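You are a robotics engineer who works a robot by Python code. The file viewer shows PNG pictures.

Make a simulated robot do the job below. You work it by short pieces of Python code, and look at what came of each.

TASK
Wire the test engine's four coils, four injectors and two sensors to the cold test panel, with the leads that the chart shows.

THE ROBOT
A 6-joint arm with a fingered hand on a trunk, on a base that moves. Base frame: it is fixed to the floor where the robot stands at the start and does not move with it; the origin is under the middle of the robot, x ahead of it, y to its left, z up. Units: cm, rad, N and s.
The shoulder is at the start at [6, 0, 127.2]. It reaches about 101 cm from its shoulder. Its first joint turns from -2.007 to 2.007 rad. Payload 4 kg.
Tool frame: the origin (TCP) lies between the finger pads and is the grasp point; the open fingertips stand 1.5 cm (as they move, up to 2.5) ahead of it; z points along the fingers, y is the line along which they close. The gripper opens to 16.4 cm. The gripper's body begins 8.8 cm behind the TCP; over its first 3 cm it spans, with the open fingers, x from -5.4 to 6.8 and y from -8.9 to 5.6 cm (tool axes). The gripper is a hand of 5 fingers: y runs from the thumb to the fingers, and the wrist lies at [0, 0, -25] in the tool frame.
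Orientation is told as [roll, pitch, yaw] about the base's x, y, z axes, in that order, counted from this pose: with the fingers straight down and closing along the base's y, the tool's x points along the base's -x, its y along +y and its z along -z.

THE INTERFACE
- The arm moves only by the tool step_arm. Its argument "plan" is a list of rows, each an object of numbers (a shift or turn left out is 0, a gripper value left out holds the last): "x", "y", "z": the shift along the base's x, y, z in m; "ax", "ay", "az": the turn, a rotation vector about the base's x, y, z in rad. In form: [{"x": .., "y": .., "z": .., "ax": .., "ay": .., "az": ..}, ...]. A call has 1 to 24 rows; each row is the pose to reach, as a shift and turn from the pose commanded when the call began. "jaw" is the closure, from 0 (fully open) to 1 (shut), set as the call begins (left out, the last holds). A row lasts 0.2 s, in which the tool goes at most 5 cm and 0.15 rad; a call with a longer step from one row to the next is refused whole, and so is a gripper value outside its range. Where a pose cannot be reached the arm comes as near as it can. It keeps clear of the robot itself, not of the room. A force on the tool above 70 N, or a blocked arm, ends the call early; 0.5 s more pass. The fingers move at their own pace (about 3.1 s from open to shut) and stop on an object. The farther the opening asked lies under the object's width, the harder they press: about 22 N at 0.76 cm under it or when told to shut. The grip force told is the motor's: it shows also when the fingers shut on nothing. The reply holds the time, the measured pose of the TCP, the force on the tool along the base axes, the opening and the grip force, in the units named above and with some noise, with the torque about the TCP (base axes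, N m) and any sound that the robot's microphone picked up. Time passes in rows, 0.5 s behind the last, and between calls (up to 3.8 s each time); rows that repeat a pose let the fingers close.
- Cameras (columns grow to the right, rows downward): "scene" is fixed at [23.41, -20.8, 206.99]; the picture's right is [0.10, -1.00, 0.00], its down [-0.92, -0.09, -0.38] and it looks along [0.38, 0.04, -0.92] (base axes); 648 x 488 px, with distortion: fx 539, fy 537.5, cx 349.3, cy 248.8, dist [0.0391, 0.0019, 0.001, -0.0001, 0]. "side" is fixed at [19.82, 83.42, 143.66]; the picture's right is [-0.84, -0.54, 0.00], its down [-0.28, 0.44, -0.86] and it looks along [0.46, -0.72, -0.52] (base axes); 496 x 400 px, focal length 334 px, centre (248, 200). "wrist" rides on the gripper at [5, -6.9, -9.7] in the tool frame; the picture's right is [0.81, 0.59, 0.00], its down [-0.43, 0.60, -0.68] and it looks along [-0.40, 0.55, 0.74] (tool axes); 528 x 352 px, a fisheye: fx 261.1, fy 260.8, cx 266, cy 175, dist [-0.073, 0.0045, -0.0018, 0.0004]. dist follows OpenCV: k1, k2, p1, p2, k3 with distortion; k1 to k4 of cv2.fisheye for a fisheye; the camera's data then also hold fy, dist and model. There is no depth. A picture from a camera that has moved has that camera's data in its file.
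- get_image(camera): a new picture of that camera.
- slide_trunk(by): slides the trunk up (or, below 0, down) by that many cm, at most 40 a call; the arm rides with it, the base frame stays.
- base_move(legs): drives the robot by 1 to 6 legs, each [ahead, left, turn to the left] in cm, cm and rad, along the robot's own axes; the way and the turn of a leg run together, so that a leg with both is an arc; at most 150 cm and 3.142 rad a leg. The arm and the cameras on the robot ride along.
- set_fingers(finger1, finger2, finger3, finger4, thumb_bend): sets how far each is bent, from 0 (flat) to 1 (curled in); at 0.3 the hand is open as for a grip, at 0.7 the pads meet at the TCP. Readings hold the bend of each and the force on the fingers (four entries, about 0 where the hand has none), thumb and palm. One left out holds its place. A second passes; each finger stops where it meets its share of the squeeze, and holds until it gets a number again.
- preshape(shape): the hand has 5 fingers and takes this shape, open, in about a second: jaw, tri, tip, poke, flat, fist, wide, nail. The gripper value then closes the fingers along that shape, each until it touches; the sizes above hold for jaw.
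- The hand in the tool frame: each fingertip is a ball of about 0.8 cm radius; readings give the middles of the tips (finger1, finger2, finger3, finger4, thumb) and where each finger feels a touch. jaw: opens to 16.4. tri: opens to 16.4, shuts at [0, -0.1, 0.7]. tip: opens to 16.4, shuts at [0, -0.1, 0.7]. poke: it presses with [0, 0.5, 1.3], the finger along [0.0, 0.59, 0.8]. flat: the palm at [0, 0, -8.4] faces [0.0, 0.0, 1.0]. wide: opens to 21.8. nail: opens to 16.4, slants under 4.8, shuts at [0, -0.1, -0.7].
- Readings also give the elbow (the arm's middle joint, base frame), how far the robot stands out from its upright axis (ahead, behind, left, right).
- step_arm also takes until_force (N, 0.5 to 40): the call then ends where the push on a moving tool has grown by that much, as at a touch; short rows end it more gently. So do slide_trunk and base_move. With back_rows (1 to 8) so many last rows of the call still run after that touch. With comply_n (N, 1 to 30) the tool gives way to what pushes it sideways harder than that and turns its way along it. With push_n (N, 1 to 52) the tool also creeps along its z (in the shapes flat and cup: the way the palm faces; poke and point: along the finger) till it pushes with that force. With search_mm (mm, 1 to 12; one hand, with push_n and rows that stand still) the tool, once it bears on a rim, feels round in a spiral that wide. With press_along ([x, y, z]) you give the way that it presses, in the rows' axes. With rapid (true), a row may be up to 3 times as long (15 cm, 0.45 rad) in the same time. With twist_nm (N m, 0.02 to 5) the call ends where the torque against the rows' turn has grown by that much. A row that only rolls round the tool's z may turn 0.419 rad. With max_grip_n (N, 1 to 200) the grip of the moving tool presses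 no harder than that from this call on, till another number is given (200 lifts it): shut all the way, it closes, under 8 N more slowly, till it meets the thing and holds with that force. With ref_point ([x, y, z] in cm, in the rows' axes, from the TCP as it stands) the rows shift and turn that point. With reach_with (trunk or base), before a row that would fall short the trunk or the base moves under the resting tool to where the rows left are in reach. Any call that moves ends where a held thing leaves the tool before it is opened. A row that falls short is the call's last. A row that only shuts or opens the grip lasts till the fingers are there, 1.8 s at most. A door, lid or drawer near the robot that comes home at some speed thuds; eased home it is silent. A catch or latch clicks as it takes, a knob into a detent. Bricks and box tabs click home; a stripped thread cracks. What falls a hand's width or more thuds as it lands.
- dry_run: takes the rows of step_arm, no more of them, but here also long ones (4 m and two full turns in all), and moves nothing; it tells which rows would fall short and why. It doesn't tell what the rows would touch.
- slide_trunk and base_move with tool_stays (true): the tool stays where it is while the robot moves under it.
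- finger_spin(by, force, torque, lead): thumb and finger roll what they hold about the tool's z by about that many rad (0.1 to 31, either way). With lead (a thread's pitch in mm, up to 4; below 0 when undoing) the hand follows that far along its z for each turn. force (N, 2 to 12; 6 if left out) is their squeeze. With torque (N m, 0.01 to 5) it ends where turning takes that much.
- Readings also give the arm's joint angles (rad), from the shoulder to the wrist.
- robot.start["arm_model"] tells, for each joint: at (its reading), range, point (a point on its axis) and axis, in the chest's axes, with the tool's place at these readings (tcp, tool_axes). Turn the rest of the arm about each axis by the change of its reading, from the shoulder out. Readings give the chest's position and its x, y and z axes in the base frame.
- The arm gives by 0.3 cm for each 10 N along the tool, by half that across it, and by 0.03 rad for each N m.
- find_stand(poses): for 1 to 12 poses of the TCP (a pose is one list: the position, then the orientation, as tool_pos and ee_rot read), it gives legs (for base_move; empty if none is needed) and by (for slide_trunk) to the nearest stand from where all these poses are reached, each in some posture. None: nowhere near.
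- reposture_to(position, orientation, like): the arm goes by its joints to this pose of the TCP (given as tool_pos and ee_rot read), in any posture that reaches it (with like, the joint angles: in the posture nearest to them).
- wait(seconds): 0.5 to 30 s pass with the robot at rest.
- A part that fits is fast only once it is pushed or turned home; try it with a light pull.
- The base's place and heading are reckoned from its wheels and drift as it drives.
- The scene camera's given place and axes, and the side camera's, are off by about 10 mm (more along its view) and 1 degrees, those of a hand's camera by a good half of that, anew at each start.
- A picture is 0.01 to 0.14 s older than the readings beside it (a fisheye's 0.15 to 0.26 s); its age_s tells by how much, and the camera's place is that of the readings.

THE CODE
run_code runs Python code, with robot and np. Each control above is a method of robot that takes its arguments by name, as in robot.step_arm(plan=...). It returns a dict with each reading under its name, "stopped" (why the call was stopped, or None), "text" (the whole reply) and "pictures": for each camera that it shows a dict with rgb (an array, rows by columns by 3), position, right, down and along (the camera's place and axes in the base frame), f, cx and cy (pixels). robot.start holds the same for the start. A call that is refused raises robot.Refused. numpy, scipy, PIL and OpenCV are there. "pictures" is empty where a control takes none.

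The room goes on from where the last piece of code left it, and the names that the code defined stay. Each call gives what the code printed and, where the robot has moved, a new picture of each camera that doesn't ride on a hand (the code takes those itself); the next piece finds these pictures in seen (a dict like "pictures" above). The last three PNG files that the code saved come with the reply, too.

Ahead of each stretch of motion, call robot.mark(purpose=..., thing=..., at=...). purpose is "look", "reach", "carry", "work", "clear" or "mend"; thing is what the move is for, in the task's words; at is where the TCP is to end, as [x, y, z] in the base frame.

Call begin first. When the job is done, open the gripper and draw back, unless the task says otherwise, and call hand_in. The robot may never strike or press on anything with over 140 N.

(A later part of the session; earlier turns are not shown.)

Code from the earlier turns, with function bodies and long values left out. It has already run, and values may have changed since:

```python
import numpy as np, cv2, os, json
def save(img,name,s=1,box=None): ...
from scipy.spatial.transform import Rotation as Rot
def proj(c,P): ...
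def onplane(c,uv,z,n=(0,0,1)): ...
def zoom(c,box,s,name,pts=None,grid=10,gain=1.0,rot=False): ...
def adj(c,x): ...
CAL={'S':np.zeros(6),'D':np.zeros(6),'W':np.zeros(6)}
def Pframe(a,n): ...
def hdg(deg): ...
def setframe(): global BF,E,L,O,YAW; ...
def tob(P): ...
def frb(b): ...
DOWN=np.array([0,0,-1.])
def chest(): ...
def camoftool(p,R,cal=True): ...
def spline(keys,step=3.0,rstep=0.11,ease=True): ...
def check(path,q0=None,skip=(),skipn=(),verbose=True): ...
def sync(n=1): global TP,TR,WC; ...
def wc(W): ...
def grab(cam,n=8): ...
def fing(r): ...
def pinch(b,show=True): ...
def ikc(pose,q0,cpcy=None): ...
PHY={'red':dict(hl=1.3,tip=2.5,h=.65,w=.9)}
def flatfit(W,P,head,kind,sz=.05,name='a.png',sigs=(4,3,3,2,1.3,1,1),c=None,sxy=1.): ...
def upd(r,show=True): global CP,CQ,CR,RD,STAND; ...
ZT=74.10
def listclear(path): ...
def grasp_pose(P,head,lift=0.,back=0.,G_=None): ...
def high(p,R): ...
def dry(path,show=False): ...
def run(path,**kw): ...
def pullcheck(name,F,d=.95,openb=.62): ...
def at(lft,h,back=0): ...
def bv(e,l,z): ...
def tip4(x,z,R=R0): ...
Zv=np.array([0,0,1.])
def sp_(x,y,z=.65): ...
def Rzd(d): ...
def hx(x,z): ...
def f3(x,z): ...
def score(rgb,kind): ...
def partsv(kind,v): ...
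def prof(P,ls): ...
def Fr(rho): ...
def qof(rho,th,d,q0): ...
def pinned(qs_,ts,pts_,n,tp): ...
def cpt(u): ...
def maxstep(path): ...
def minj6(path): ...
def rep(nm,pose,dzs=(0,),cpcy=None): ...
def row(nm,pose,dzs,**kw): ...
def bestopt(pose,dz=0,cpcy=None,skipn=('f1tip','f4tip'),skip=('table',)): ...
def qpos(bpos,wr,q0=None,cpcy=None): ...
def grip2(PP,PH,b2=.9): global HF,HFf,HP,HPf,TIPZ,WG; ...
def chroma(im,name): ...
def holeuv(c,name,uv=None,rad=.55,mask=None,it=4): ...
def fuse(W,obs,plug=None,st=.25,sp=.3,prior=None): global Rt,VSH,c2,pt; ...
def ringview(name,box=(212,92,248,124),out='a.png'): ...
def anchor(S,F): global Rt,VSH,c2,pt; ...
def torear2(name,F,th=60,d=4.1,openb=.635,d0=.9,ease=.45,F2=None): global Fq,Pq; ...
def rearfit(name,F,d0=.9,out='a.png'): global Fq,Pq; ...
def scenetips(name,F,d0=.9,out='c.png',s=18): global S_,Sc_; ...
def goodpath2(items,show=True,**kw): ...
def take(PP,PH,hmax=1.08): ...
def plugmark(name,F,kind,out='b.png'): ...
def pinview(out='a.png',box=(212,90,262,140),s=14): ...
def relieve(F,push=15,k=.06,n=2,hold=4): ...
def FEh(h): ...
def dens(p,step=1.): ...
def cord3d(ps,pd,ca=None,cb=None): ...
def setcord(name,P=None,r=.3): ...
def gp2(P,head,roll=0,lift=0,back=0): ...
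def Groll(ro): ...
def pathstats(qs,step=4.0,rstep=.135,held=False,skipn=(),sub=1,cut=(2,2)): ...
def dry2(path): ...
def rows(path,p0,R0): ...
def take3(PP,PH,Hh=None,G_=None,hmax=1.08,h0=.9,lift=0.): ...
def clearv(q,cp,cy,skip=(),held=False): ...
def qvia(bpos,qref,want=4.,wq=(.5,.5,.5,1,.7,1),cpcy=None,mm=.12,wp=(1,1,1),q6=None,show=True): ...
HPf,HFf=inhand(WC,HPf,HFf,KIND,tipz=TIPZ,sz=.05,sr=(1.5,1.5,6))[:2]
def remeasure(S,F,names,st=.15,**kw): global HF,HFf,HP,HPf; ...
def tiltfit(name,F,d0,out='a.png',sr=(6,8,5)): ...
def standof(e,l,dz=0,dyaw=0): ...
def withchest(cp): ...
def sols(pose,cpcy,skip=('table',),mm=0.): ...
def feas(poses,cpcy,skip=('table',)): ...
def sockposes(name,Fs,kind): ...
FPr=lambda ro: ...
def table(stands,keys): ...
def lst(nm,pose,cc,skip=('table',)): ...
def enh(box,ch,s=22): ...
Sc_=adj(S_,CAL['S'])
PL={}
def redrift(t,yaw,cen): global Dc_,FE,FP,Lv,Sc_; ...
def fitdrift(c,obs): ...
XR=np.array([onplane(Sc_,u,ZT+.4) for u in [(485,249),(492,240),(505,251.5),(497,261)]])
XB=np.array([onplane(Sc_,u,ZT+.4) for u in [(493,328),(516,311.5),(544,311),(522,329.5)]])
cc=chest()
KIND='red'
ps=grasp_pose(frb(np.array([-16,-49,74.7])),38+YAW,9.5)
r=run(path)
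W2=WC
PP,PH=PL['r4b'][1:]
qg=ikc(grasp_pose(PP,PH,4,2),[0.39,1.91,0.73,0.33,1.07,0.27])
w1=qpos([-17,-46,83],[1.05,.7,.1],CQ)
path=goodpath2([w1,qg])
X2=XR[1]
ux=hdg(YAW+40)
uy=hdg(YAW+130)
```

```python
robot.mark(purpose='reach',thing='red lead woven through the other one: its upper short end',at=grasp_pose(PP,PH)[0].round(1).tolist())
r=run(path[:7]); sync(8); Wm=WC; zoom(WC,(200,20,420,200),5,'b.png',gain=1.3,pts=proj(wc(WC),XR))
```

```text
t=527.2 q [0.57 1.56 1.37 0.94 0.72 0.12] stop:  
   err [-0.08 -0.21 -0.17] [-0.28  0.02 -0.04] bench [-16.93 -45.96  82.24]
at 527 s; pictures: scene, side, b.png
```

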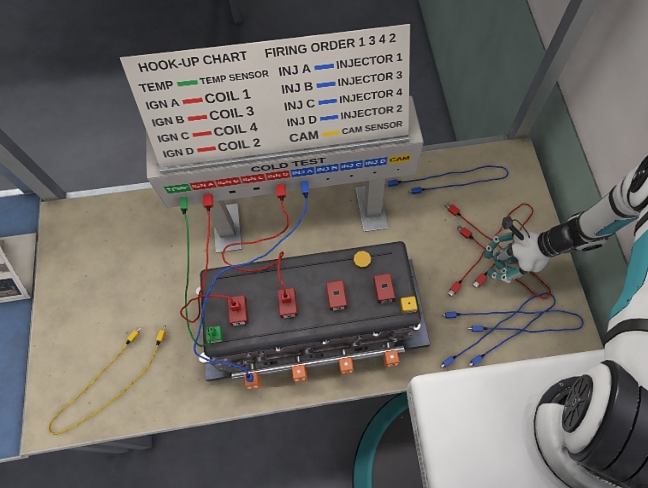

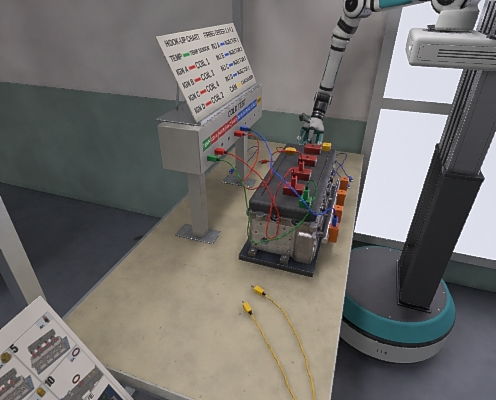

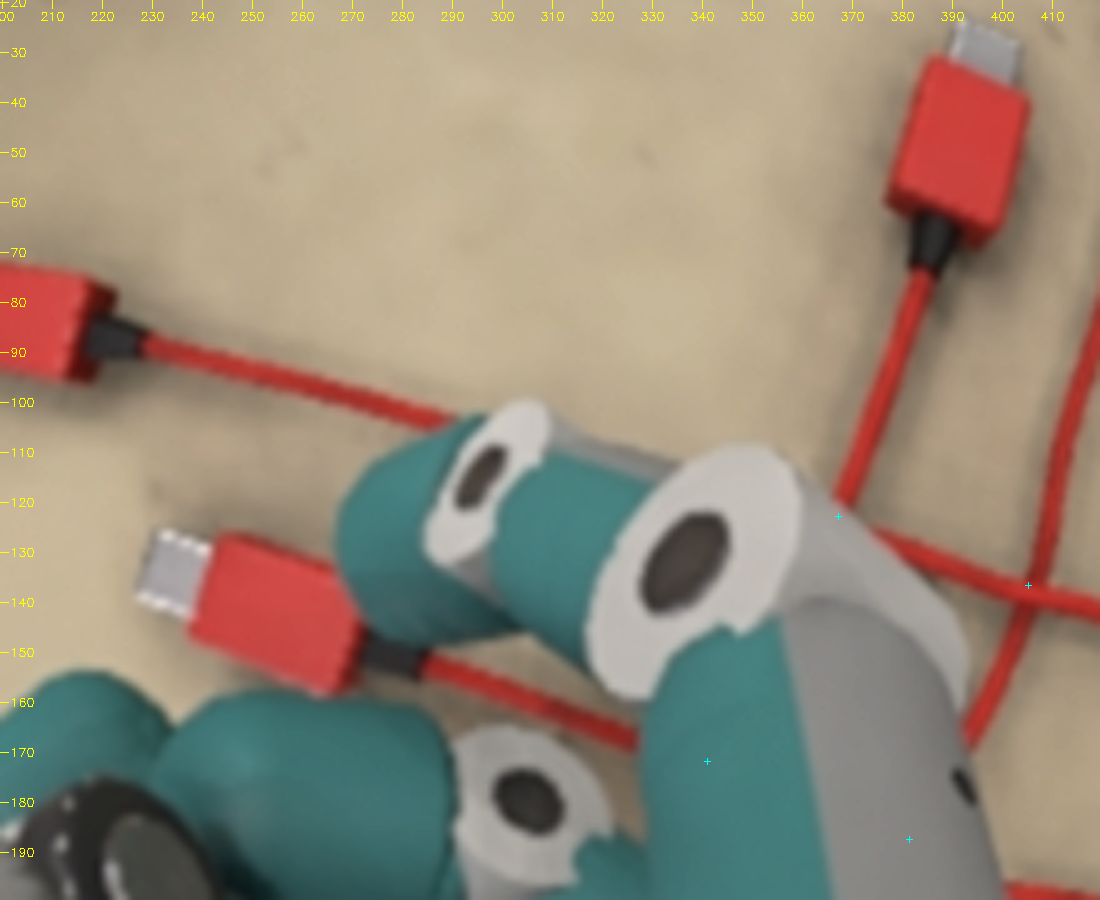

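```python
def run(path,base=None,**kw):
    global LASTCMD
    p0,R0=base if base is not None else (TP,TR); n=int(np.ceil(len(path)/24)); m=int(np.ceil(len(path)/n))
    for i in range(0,len(path),m):
        seg=path[i:i+m]; r=upd(robot.step_arm(plan=rows(seg,p0,R0),**kw)); p0,R0=seg[-1]
        if r['stopped'] or 'out of reach' in r['text']: break
    LASTCMD=(p0,R0)
    sync(); e=TP-path[-1][0]; print('   err',e,np.degrees(Rot.from_matrix(TR@path[-1][1].T).as_rotvec()),'bench',tob(TP)); r['arrived']=bool(np.linalg.norm(e)<1.); return r
PP,PH=flatfit(Wm,PP,PH,'red',name=None)
r=run(path[7:],base=path[6]); fing(r); sync(8); PP,PH=flatfit(WC,PP,PH,'red',name=None); zoom(WC,(200,100,420,330),4,'b.png',gain=1.3,pts=proj(wc(WC),XR))
PP,PH=take3(PP,PH); save(WC['rgb'],'c.png',2)
```

```text
flat: bench [-18.3  -44.12  74.74] head 141.6 (bench 127.9) moved [-0.07 -0.24 -0.01 -0.43] sd [0.02 0.01 0.05 0.57] cost 19
t=528.9 q [0.42 1.81 0.79 0.3  1.11 0.26] stop:  
   err [-0.11 -0.05 -0.1 ] [-0.02 -0.14 -0.39] bench [-16.1  -46.7   79.38]
   bend 0.63 0.63 f1 [ 2.11 -0.71  0.9 ] f4 [-2.11 -0.62  0.99] forces [0.1, 0.0, 0.0, 0.0, 0.1, 0.1] F bench [0.3 0.1 0.3]
flat: bench [-18.19 -44.01  74.73] head 139.4 (bench 125.7) moved [ 0.09  0.13 -0.02 -2.23] sd [0.02 0.01 0.04 0.33] cost 18
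t=531.3 q [0.41 1.94 0.67 0.32 1.1  0.29] stop:  
   err [ 0.17  0.06 -0.05] [-0.06  0.12  0.24] bench [-17.11 -45.24  75.43]
   bend 0.63 0.63 f1 [ 2.11 -0.71  0.9 ] f4 [-2.11 -0.62  0.99] forces [0.0, 0.0, 0.0, 0.0, 0.1, 0.0] F bench [0.  0.6 0.3]
flat: bench [-18.04 -43.96  74.77] head 139.8 (bench 126.2) moved [0.13 0.09 0.02 0.48] sd [0.02 0.01 0.04 0.33] cost 24
   tips in plug frame [[-0.5, 2.11, -0.33], [-0.5, -2.11, -0.21]] over bench [1.   0.88]
t=532.2 q [0.41 1.94 0.67 0.32 1.1  0.29] stop:  ['touch: [[1.08, -0.31, 0.5], -, -, [-0.9, -0.3, 0.53], -]']
   bend 0.66 0.68 f1 [ 1.54 -0.45  0.8 ] f4 [-1.41 -0.37  0.8 ] forces [6.3, 0.0, 0.0, 6.4, 0.0, 0.1] F bench [-0.  -0.1  0.1]
t=533.1 q [0.41 1.94 0.67 0.32 1.1  0.29] stop:  ['touch: [[1.02, -0.3, 0.45], -, -, [-0.92, -0.36, 0.52], -]']
   bend 0.67 0.68 f1 [ 1.6  -0.3   0.87] f4 [-1.34 -0.2   0.7 ] forces [7.0, 0.0, 0.0, 7.0, 0.0, 0.0] F bench [-0.1  0.3  0. ]
   tips over bench [0.79 0.87] TIPZ -0.18
in hand: shift [0.39 0.02 0.1 ] roll,pitch,yaw [ 2.8  0.2 -2.7] sd [0.02, 0.03, 0.06, 1.12, 1.05, 0.52] cost 25 co [-0.26, 0.41] tips [[-0.66, 1.55, -0.2], [-0.7, -1.4, -0.14]]
at 533 s; pictures: scene, side, b.png, a.png, c.png
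```

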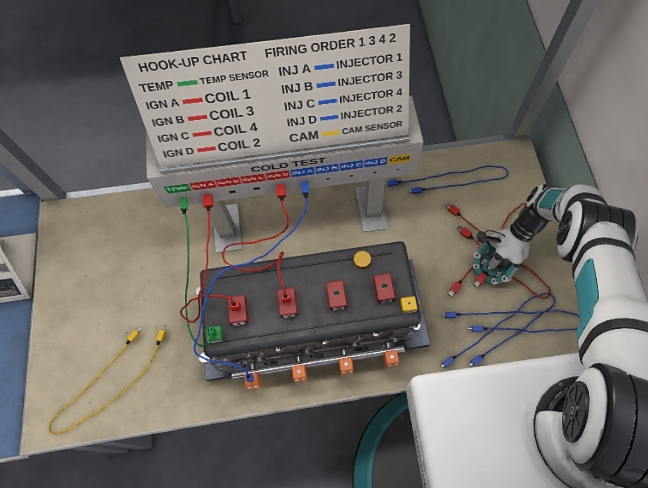

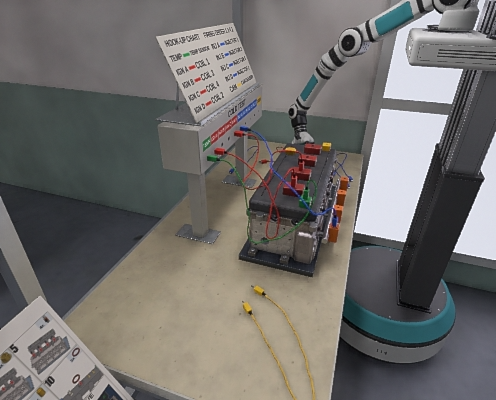

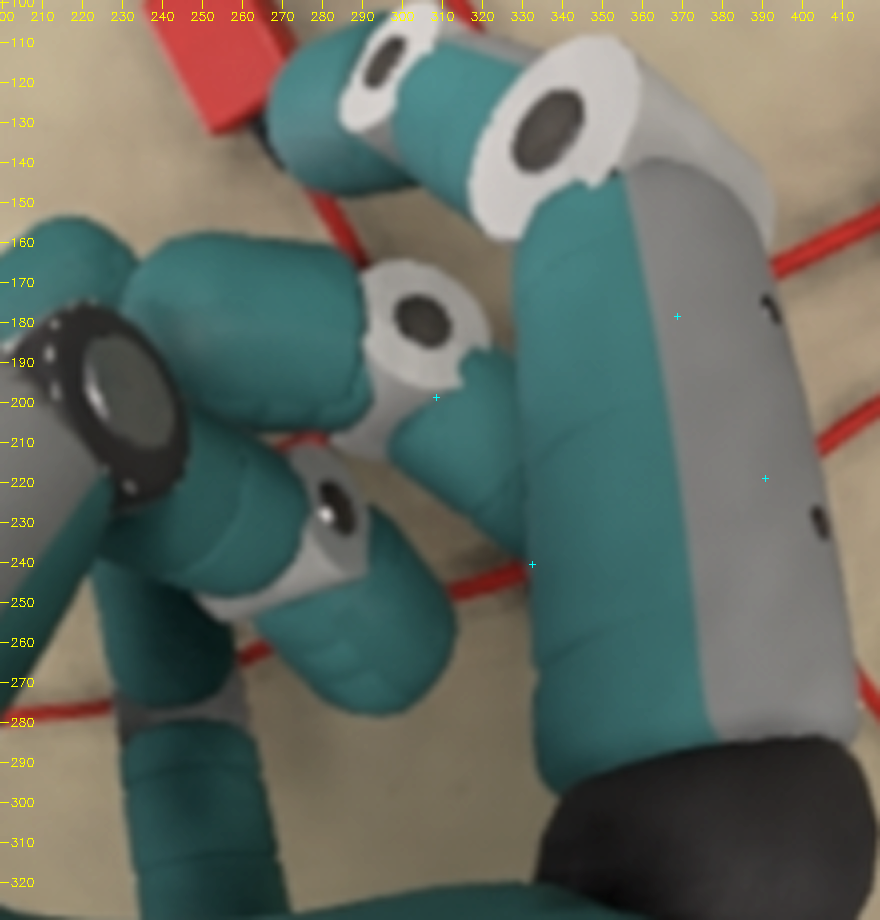

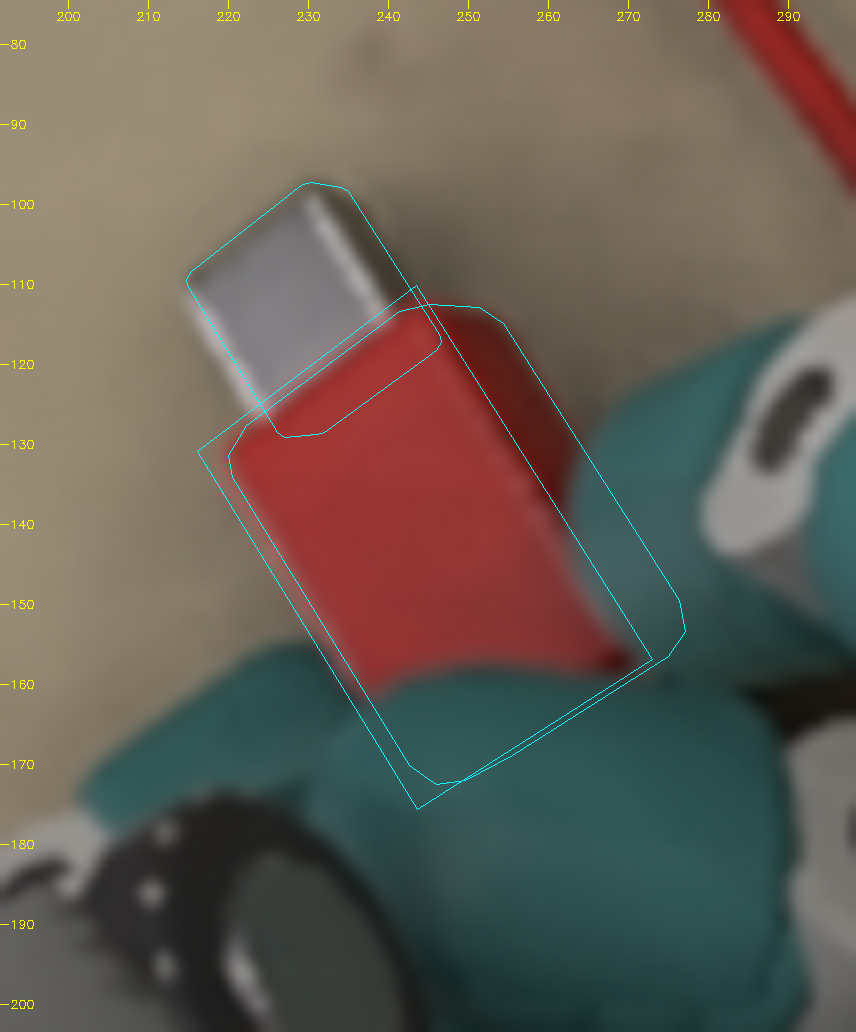

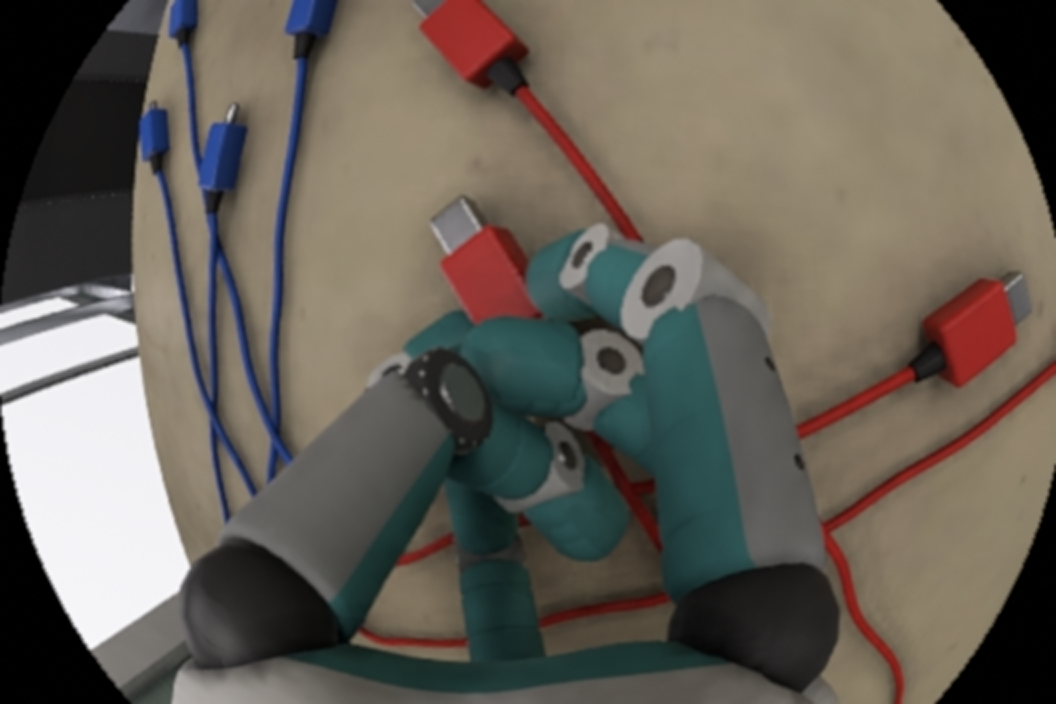

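```python
def plugpose(P,head,lift=0.):
    F=Pframe(hdg(head),DOWN); Q=np.array([P[0],P[1],ZT+PHY[KIND]['h']+lift]); R=F@HFf.T; return Q-R@HPf,R
loc=lambda x,y: X2+ux*x+uy*y
keys=[(TP,TR),plugpose(loc(-3.5,10.3),YAW+122,2.5),plugpose(loc(2,7.8),YAW+82,4),plugpose(loc(6,2),YAW+42,3.5),plugpose(loc(7,-3),YAW+17,1.4),plugpose(loc(7.2,-3.5),YAW+14,.12)]
path=spline(keys,3.,.13); check(path); print(dry(path),maxstep(path))
robot.mark(purpose='carry',thing='red lead: lay its short end back over the crossing, to undo the weave',at=path[-1][0].round(1).tolist())
r=run(path+[path[-1]]); fing(r); sync(6); save(WC['rgb'],'c.png',2)
```

```text
rows 17 margin 0.36 dq 0.17 q end [0.34 1.76 1.15 2.44 0.42 0.17] min clear [(0.2, 'table', 'f4tip', 16), (1.4, 'table', 'f4tip', 15)] end (0.2, 'table', 'f4tip', 16)
True (np.float64(1.6746537555605052), 0.12656528868882266)
t=537.2 q [0.34 1.75 1.17 2.44 0.42 0.17] stop:  ['touch: [[1.05, -0.28, 0.47], -, -, [-0.8, -0.22, 0.54], -]']
   err [-0.02 -0.19 -0.03] [ 0.04  0.29 -0.07] bench [ -1.36 -48.3   75.5 ]
   bend 0.67 0.68 f1 [ 1.6  -0.3   0.87] f4 [-1.34 -0.2   0.7 ] forces [7.0, 0.2, 0.0, 6.9, 0.0, 0.0] F bench [-0.6  0.  -0.2]
at 537 s; pictures: scene, side, c.png
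```

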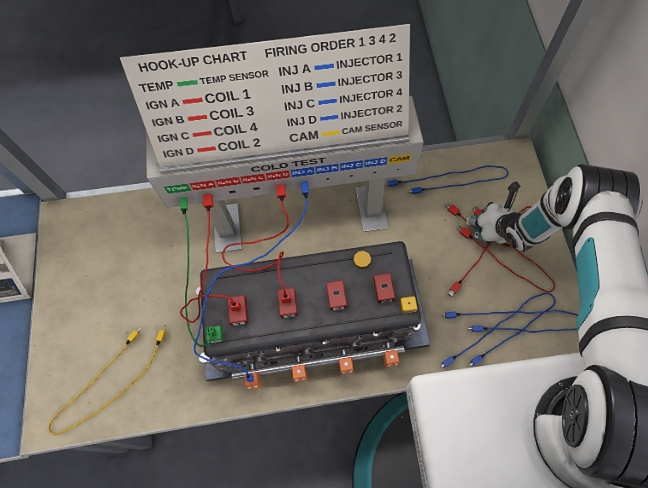

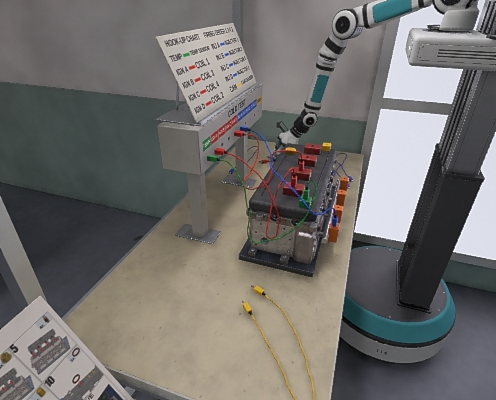

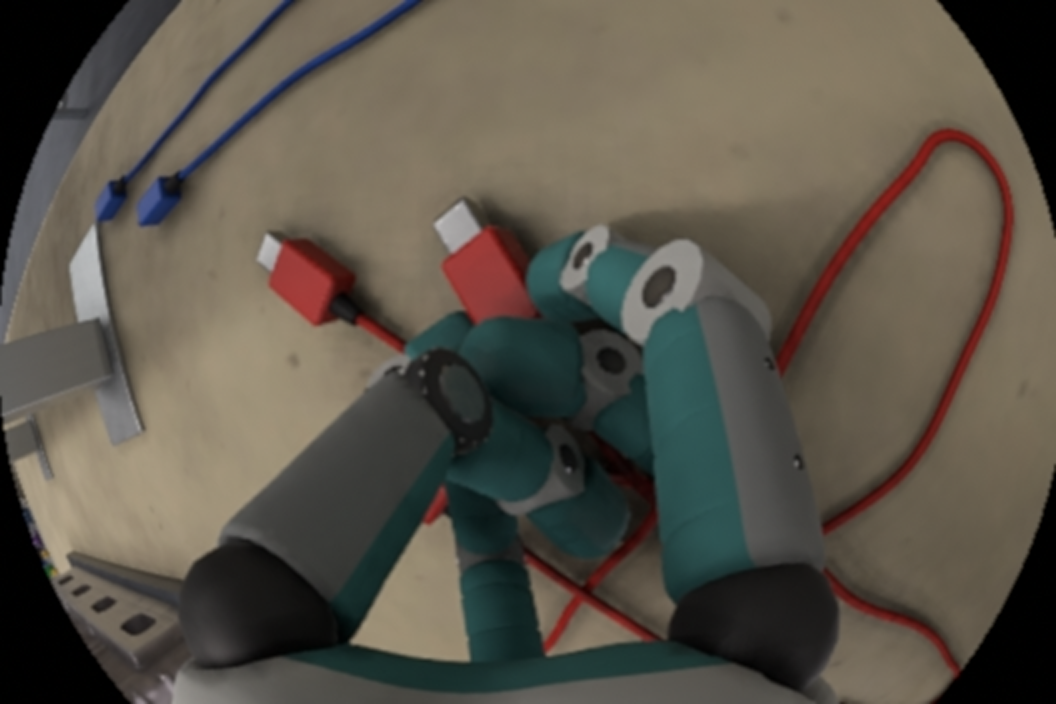

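```python
robot.mark(purpose='clear',thing='red lead, short end',at=(TP+Zv*3).round(1).tolist())
pinch(.63)
PP,PH=PL['r3b'][1:]
robot.mark(purpose='reach',thing='red lead for coil 3, first plug',at=grasp_pose(PP,PH)[0].round(1).tolist())
path=spline([(TP,TR),(TP+Zv*2.8-E*.3,TR),grasp_pose(PP,PH,4,2)],2.5,.13); check(path); print(dry(path))
r=run(path); fing(r); sync(8); PP,PH=flatfit(WC,PP,PH,'red'); save(WC['rgb'],'c.png',2)
S_=grab('scene',16); Sc_=adj(S_,CAL['S']); zoom(Sc_,(435,190,565,320),7,'b.png',gain=1.2)
```

```text
t=538.2 q [0.34 1.75 1.17 2.44 0.42 0.17] stop:  
   bend 0.63 0.63 f1 [ 2.22 -0.59  0.86] f4 [-2.22 -0.71  0.9 ] forces [0.1, 0.0, 0.0, 0.0, 0.0, 0.0] F bench [-0.3 -0.2 -0.1]
rows 6 margin 0.42 dq 0.19 q end [0.45 1.63 1.35 1.77 0.56 0.29] min clear [(1.5, 'table', 'f4tip', 0), (3.5, 'table', 'f4tip', 1)] end (4.2, 'table', 'f1tip', 5)
True
t=539.9 q [0.45 1.62 1.37 1.81 0.56 0.25] stop:  
   err [-0.11 -0.01 -0.11] [-0.23 -0.49 -0.41] bench [ -7.57 -45.45  79.37]
   bend 0.63 0.63 f1 [ 2.08 -0.61  0.92] f4 [-2.08 -0.72  1.02] forces [0.1, 0.1, 0.0, 0.1, 0.1, 0.1] F bench [0.7 1.2 0.2]
flat: bench [ -4.87 -43.22  74.66] head 48.2 (bench 34.5) moved [-0.2   0.   -0.09 -3.77] sd [0.01 0.02 0.04 0.2 ] cost 22
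at 540 s; pictures: scene, side, a.png, c.png, b.png
```

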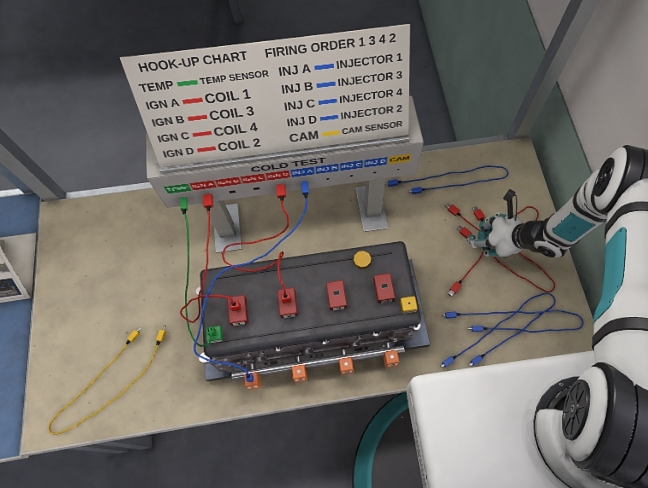

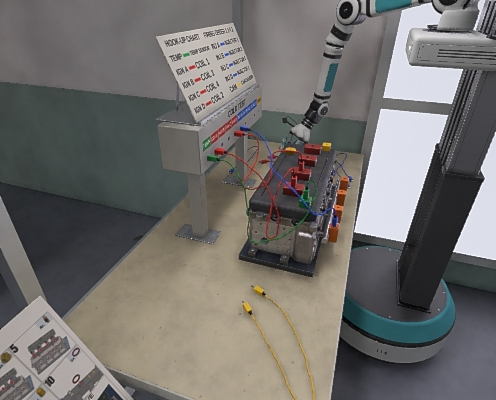

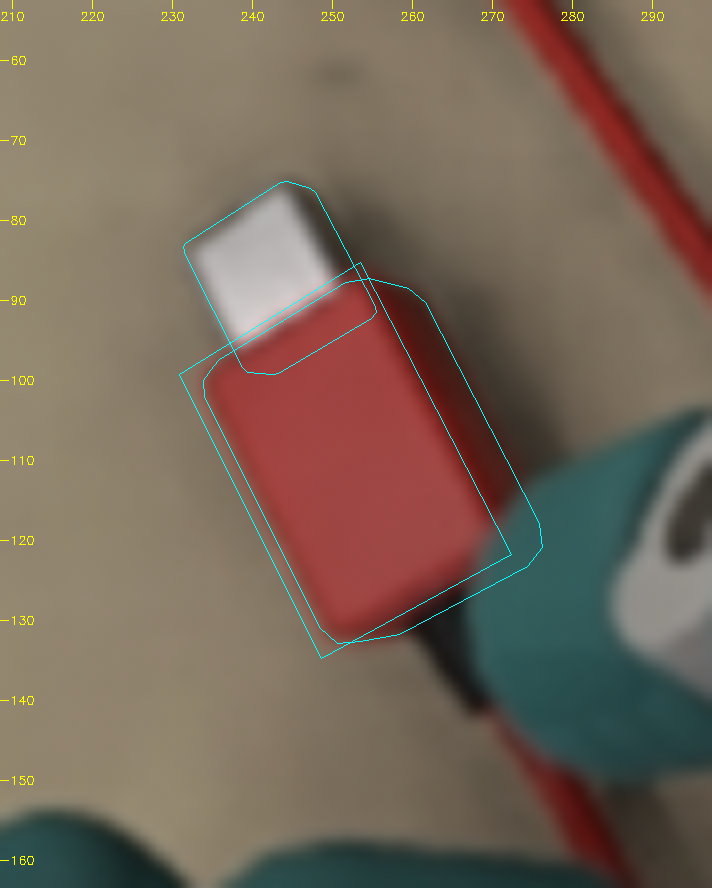

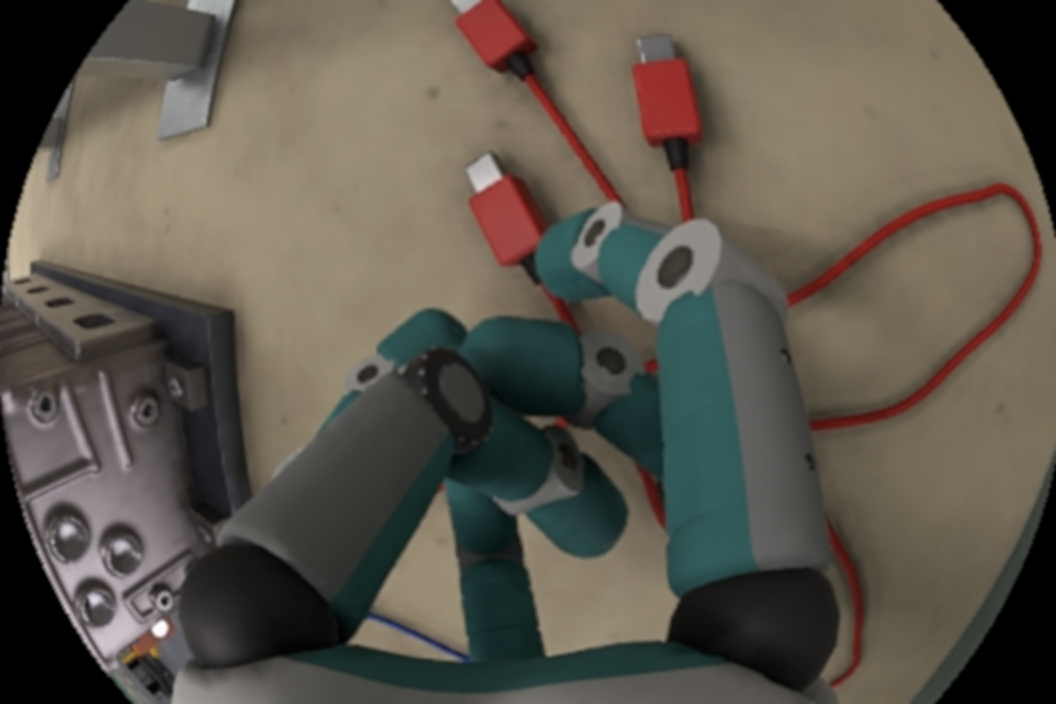

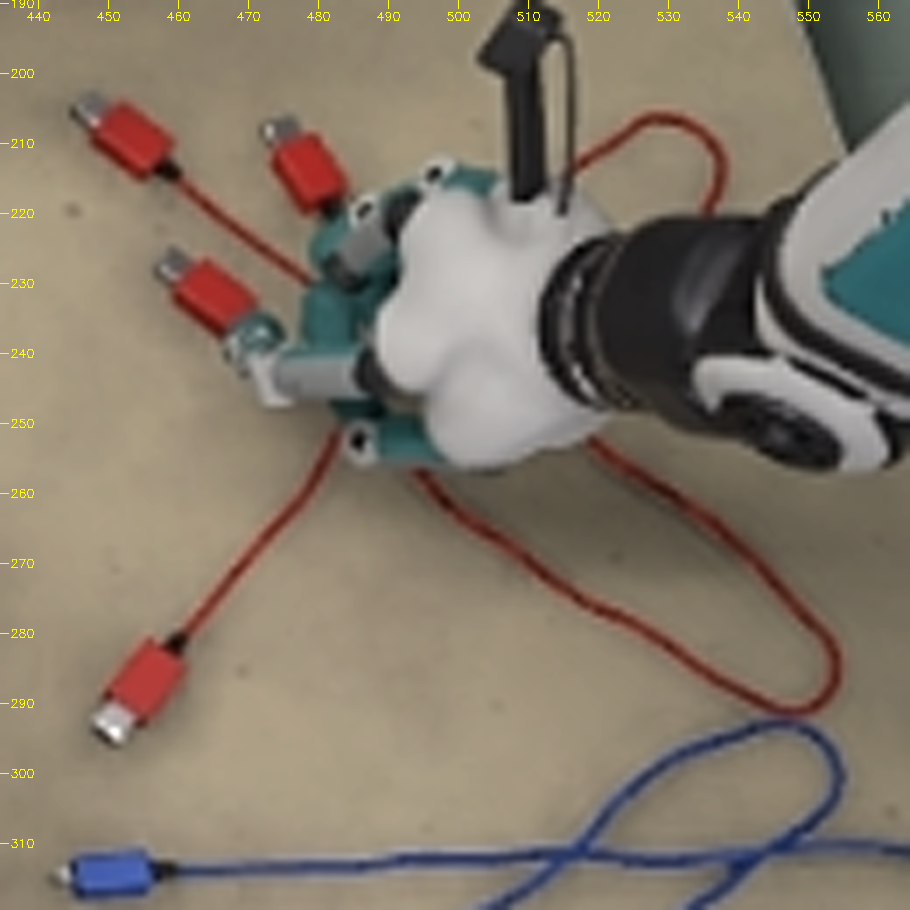

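```python
PP,PH=take3(PP,PH); save(WC['rgb'],'c.png',2)
```

```text
t=541.3 q [0.41 1.74 1.2  1.82 0.54 0.34] stop:  
   err [ 0.2  -0.1  -0.06] [0.25 0.28 0.64] bench [ -5.97 -44.24  75.42]
   bend 0.63 0.63 f1 [ 2.08 -0.61  0.92] f4 [-2.08 -0.72  1.02] forces [0.0, 0.0, 0.0, 0.0, 0.1, 0.1] F bench [ 0.   0.5 -0.5]
flat: bench [ -4.68 -43.3   74.65] head 47.7 (bench 34.0) moved [ 0.21 -0.03 -0.1  -0.47] sd [0.01 0.02 0.04 0.22] cost 27
   tips in plug frame [[-0.53, 2.11, -0.35], [-0.47, -2.05, -0.36]] over bench [0.91 0.91]
t=542.3 q [0.41 1.74 1.21 1.82 0.54 0.34] stop:  ['touch: [[0.97, -0.31, 0.53], -, -, [-0.86, -0.34, 0.49], -]']
   bend 0.67 0.67 f1 [ 1.62 -0.24  0.77] f4 [-1.54 -0.32  0.76] forces [6.4, 0.0, 0.0, 6.5, 0.0, 0.1] F bench [ 0.2 -0.1  0.2]
t=543.2 q [0.41 1.74 1.21 1.82 0.54 0.34] stop:  ['touch: [[1.06, -0.19, 0.56], -, -, [-0.83, -0.22, 0.48], -]']
   bend 0.67 0.68 f1 [ 1.56 -0.34  0.84] f4 [-1.48 -0.22  0.84] forces [7.9, 0.0, 0.0, 7.9, 0.1, 0.0] F bench [-0.2  0.1 -0.2]
   tips over bench [0.82 0.77] TIPZ -0.14
in hand: shift [ 0.25 -0.07  0.29] roll,pitch,yaw [-1.6 -5.7 -2.5] sd [0.01, 0.03, 0.06, 0.95, 0.58, 0.38] cost 23 co [-0.07, -0.63] tips [[-0.53, 1.61, -0.26], [-0.5, -1.43, -0.28]]
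at 543 s; pictures: scene, side, a.png, c.png
```

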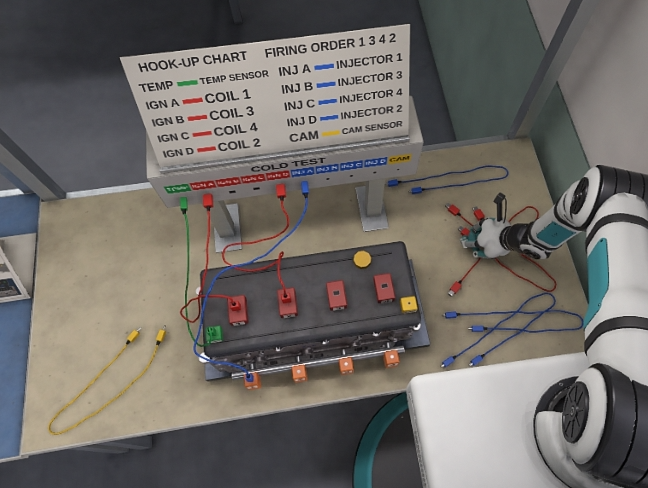

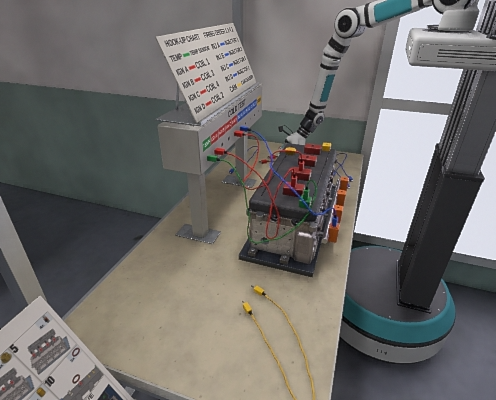

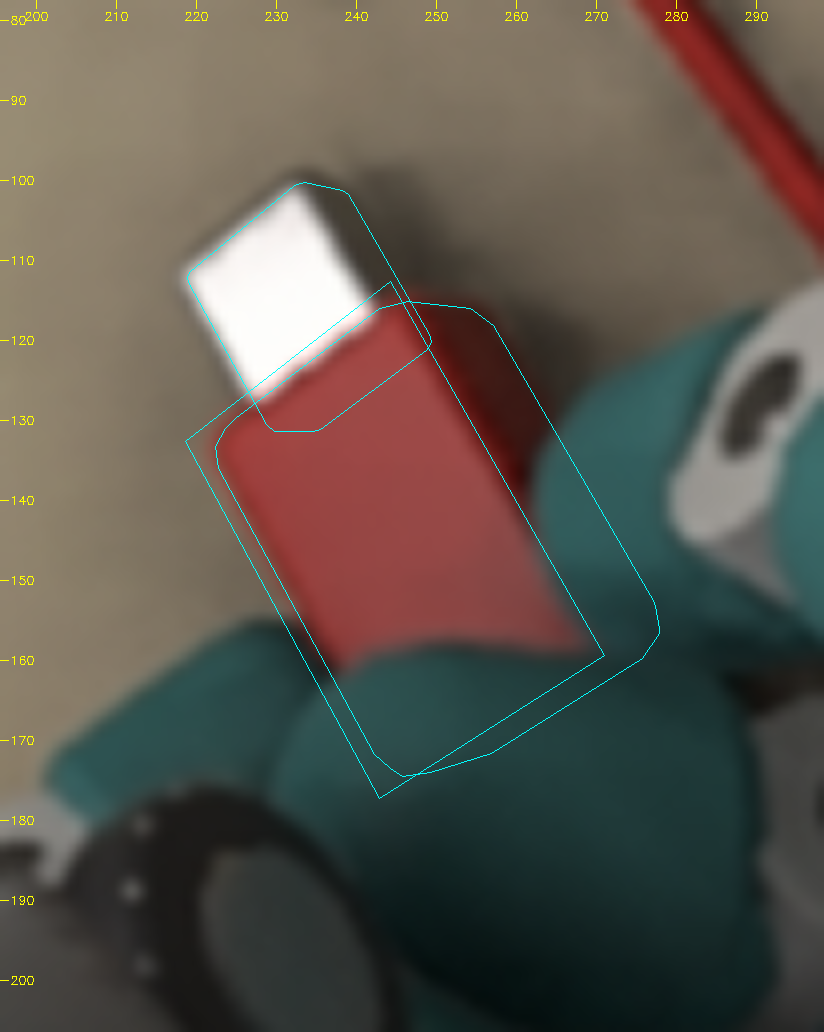

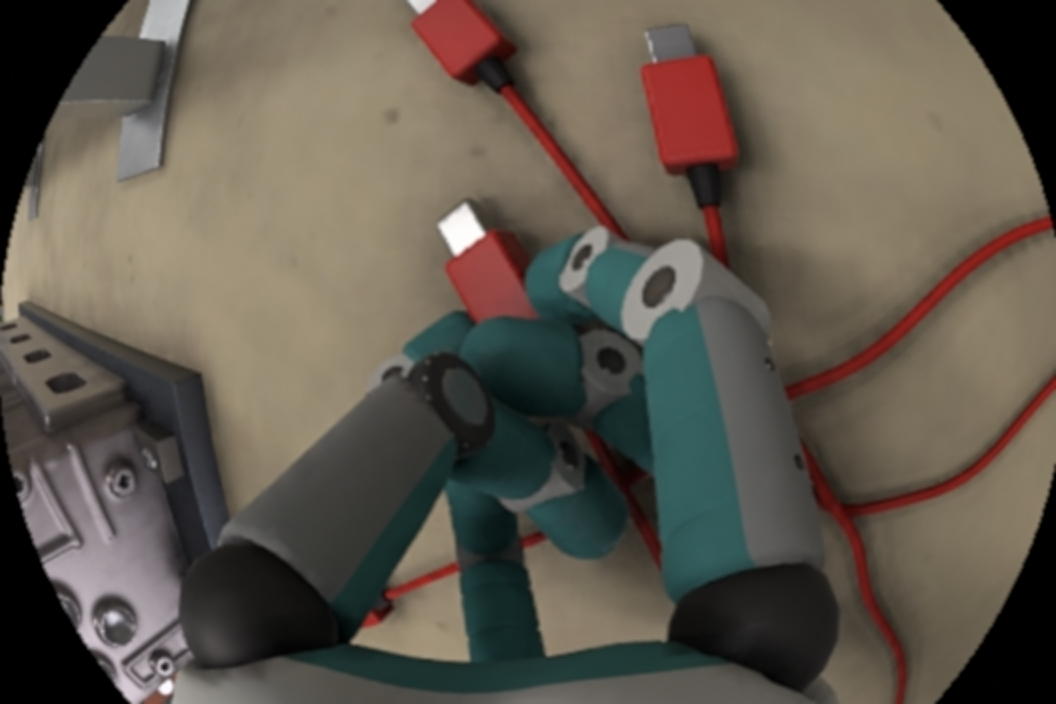

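```python
vs=[qvia(b,qr,q6=.28,wp=(1,1,.7),want=6) for b,qr in [((-9,-46,88),[.5,1.35,1.6,1.9,.6,.2]),((-14,-49,106),[.6,.8,2.1,2.0,.7,.1]),((-15,-51,125),[.55,.3,2.35,2.2,.7,.0]),((-14,-50,142),[.5,0,2.35,2.3,.7,0])]]
path=goodpath2(vs)
if path: listclear(path)
```

```text
via [ -9. -46.  88.] [0.48 1.38 1.66 1.9  0.6  0.2 ] (11.6, 'wall', 'wrist') plug dir [0.83 0.55 0.03] from i1 67
   via [-14. -49. 106.] [0.61 0.88 2.17 2.   0.68 0.1 ] (10.2, 'wall', 'wrist') plug dir [0.9  0.43 0.12] from i1 70
   via [-14.9 -51.  124.9] [ 0.69  0.35  2.45  1.94  0.75 -0.  ] (10.7, 'wall', 'wrist') plug dir [0.82 0.52 0.25] from i1 78
   via [-13.8 -50.  142. ] [ 0.8   0.1   2.45  1.77  1.12 -0.  ] (8.1, 'wall', 'wrist') plug dir [0.53 0.68 0.5 ] from i1 87
rows 19 margin 0.12 dq 0.14 q end [ 0.8   0.1   2.45  1.77  1.12 -0.  ] min clear [(2.2, 'table', 'f1tip', 0), (5.8, 'table', 'f1tip', 1)] end (8.1, 'wall', 'wrist', 18)
   way [[-6, -45, 77], [-8, -46, 85], [-10, -47, 92], [-13, -48, 99], [-14, -49, 107], [-15, -50, 114], [-15, -50, 122], [-14, -52, 129], [-13, -52, 137], [-14, -50, 142]] min|j6| 0.547 dry True
0 [ -6. -45.  77.] [0.42 1.69 1.27 1.82 0.55 0.32] [(2.2, 'table', 'f1tip'), (13.3, 'wall', 'wrist')]
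2 [ -8. -46.  85.] [0.47 1.47 1.55 1.87 0.59 0.23] [(9.5, 'table', 'f1tip'), (12.0, 'wall', 'wrist')]
4 [-10. -47.  92.] [0.52 1.27 1.78 1.92 0.62 0.18] [(10.9, 'wall', 'wrist'), (16.9, 'table', 'f1tip')]
6 [-13. -48.  99.] [0.57 1.07 2.   1.97 0.65 0.14] [(10.4, 'wall', 'wrist'), (19.3, 'chest', 'fore')]
8 [-14. -49. 107.] [0.62 0.86 2.18 2.   0.69 0.1 ] [(10.1, 'wall', 'wrist'), (17.6, 'chest', 'fore')]
10 [-15. -50. 114.] [0.65 0.64 2.32 1.98 0.71 0.05] [(10.5, 'wall', 'wrist'), (15.9, 'chest', 'wrist')]
12 [-15. -50. 122.] [0.68 0.42 2.43 1.95 0.73 0.  ] [(10.9, 'wall', 'wrist'), (14.3, 'chest', 'wrist')]
14 [-14. -52. 129.] [ 0.72  0.27  2.44  1.91  0.8  -0.  ] [(9.9, 'wall', 'wrist'), (15.7, 'chest', 'wrist')]
16 [-13. -52. 137.] [ 0.76  0.16  2.45  1.84  0.96 -0.  ] [(8.9, 'wall', 'wrist'), (17.1, 'chest', 'wrist')]
18 [-14. -50. 142.] [ 0.8   0.1   2.45  1.77  1.12 -0.  ] [(8.1, 'wall', 'wrist'), (17.9, 'chest', 'wrist')]
at 543 s; pictures: scene, side
```

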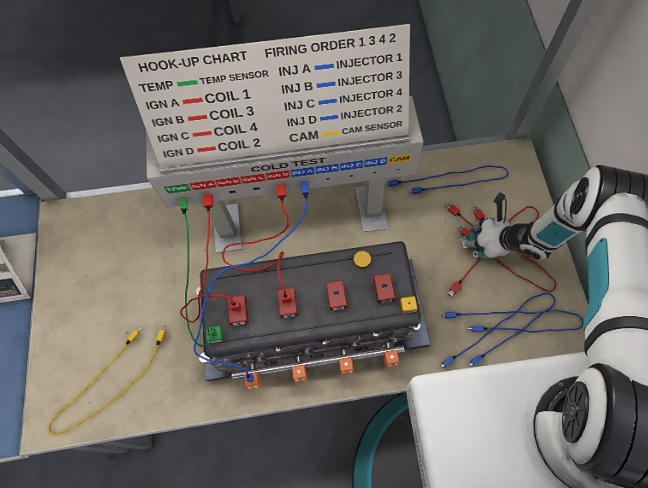

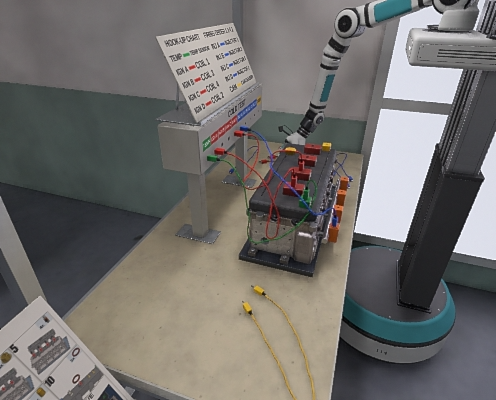

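```python
vs=[qvia(b,qr,q6=.28,wp=(1,1,.7),want=6,wq=(.5,.5,.5,1,2,1)) for b,qr in [((-9,-46,88),[.5,1.35,1.6,2.0,.7,.2]),((-14,-49,106),[.6,.8,2.1,2.15,1.0,.1]),((-15,-51,125),[.55,.3,2.35,2.2,1.2,.0]),((-14,-50,143),[.5,0,2.35,2.1,1.28,0])]]
path=goodpath2(vs); k=int(np.argmin([abs(p[2]-129) for p,_ in path]))
robot.mark(purpose='carry',thing='red lead: draw it up out of the other lead',at=path[-1][0].round(1).tolist())
r=run(path[:k+1]); fing(r); sync(4); save(WC['rgb'],'c.png',2)
S_=grab('scene',4); Sc_=adj(S_,CAL['S']); zoom(Sc_,(435,130,595,320),5,'b.png',gain=1.2)
```

```text
via [ -9. -46.  88.] [0.51 1.41 1.67 2.   0.7  0.2 ] (11.3, 'wall', 'wrist') plug dir [0.89 0.45 0.11] from i1 67
   via [-14. -49. 106.] [0.68 1.   2.19 2.15 0.99 0.1 ] (10.4, 'wall', 'wrist') plug dir [0.92 0.18 0.34] from i1 70
   via [-15. -51. 125.] [ 0.8   0.58  2.45  2.06  1.2  -0.  ] (9.4, 'wall', 'wrist') plug dir [0.75 0.27 0.6 ] from i1 78
   via [-13.9 -50.  143. ] [ 0.83  0.18  2.45  1.84  1.29 -0.  ] (7.3, 'wall', 'wrist') plug dir [0.47 0.6  0.65] from i1 88
rows 19 margin 0.12 dq 0.15 q end [ 0.83  0.18  2.45  1.84  1.29 -0.  ] min clear [(2.2, 'table', 'f1tip', 0), (5.9, 'table', 'f1tip', 1)] end (7.3, 'wall', 'wrist', 18)
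   way [[-6, -45, 77], [-8, -46, 85], [-10, -47, 92], [-13, -48, 100], [-14, -49, 107], [-15, -50, 115], [-15, -51, 122], [-14, -52, 130], [-14, -51, 138], [-14, -50, 143]] min|j6| 0.560 dry True
t=546.8 q [ 0.81  0.47  2.46  2.03  1.23 -0.01] stop:  ['touch: [[1.06, -0.23, 0.49], -, -, [-0.88, -0.2, 0.56], -]']
   err [-0.31  0.13  0.16] [-0.   -0.03 -0.12] bench [-14.24 -51.57 130.04]
   bend 0.67 0.68 f1 [ 1.48 -0.1   0.84] f4 [-1.43 -0.2   0.77] forces [7.8, 0.0, 0.0, 7.7, 0.0, 0.1] F bench [-0.3 -0.9 -0.5]
at 547 s; pictures: scene, side, c.png, b.png
```

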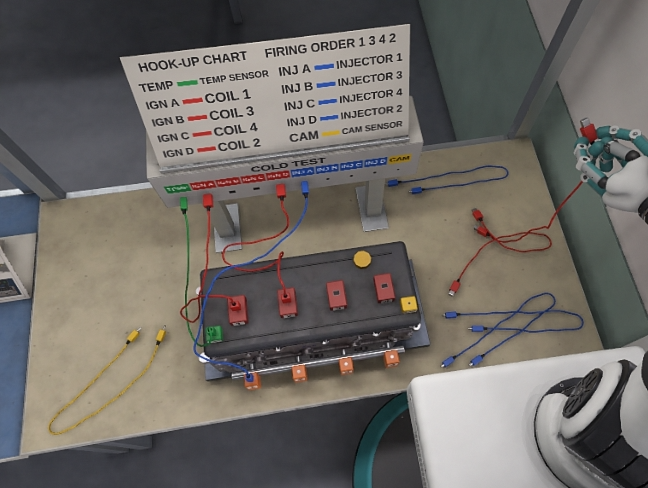

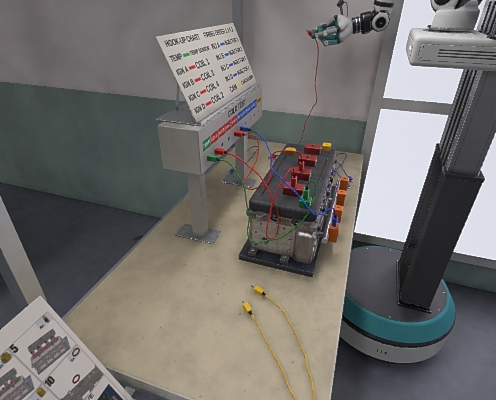

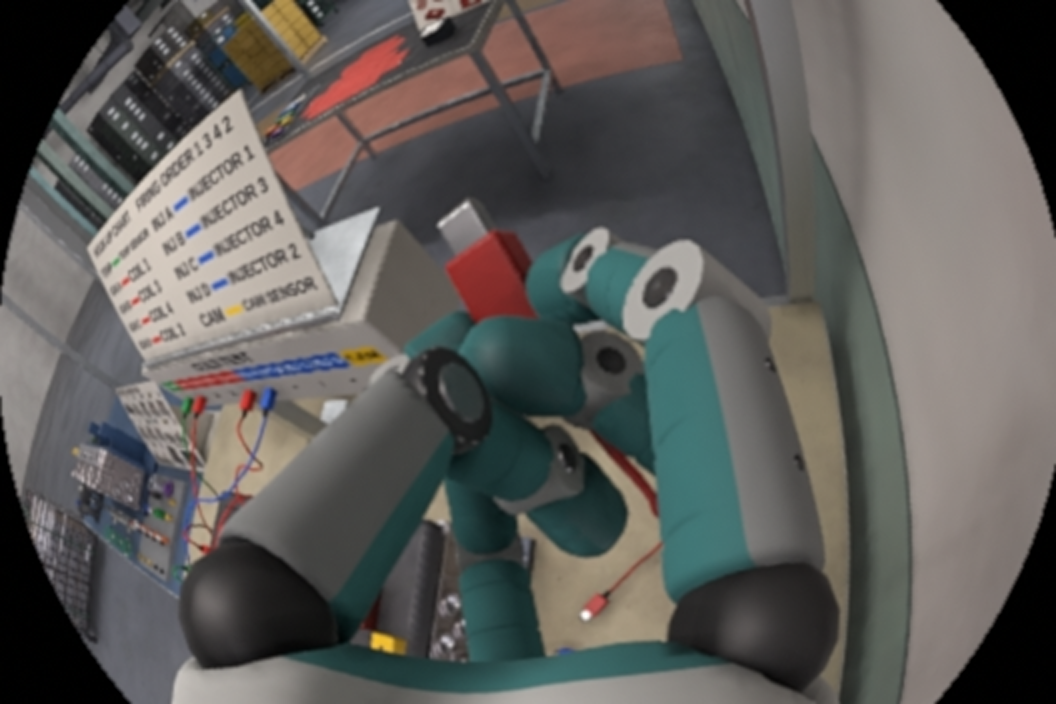

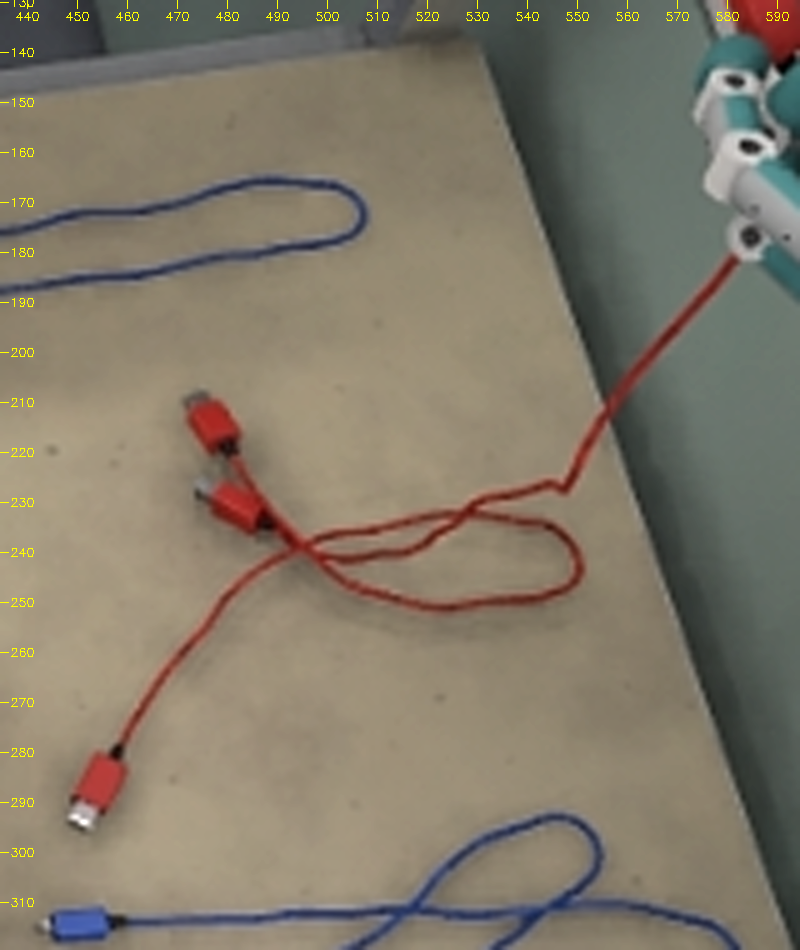

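```python
r=run(path[k+1:],base=path[k]); fing(r); sync(4); save(WC['rgb'],'c.png',2)
S_=grab('scene',2); Sc_=adj(S_,CAL['S']); zoom(Sc_,(435,130,595,320),5,'b.png',gain=1.2)
```

```text
t=548.5 q [ 0.83  0.16  2.46  1.85  1.29 -0.  ] stop:  ['touch: [[0.95, -0.16, 0.4], -, -, [-0.9, -0.23, 0.5], -]']
   err [-0.37  0.29  0.16] [ 0.2  -0.1  -0.26] bench [-14.22 -49.65 143.17]
   bend 0.67 0.68 f1 [ 1.48 -0.1   0.84] f4 [-1.43 -0.2   0.77] forces [7.8, 0.0, 0.0, 7.8, 0.0, 0.0] F bench [-0.7 -0.2  0.2]
at 550 s; pictures: scene, side, c.png, b.png
```

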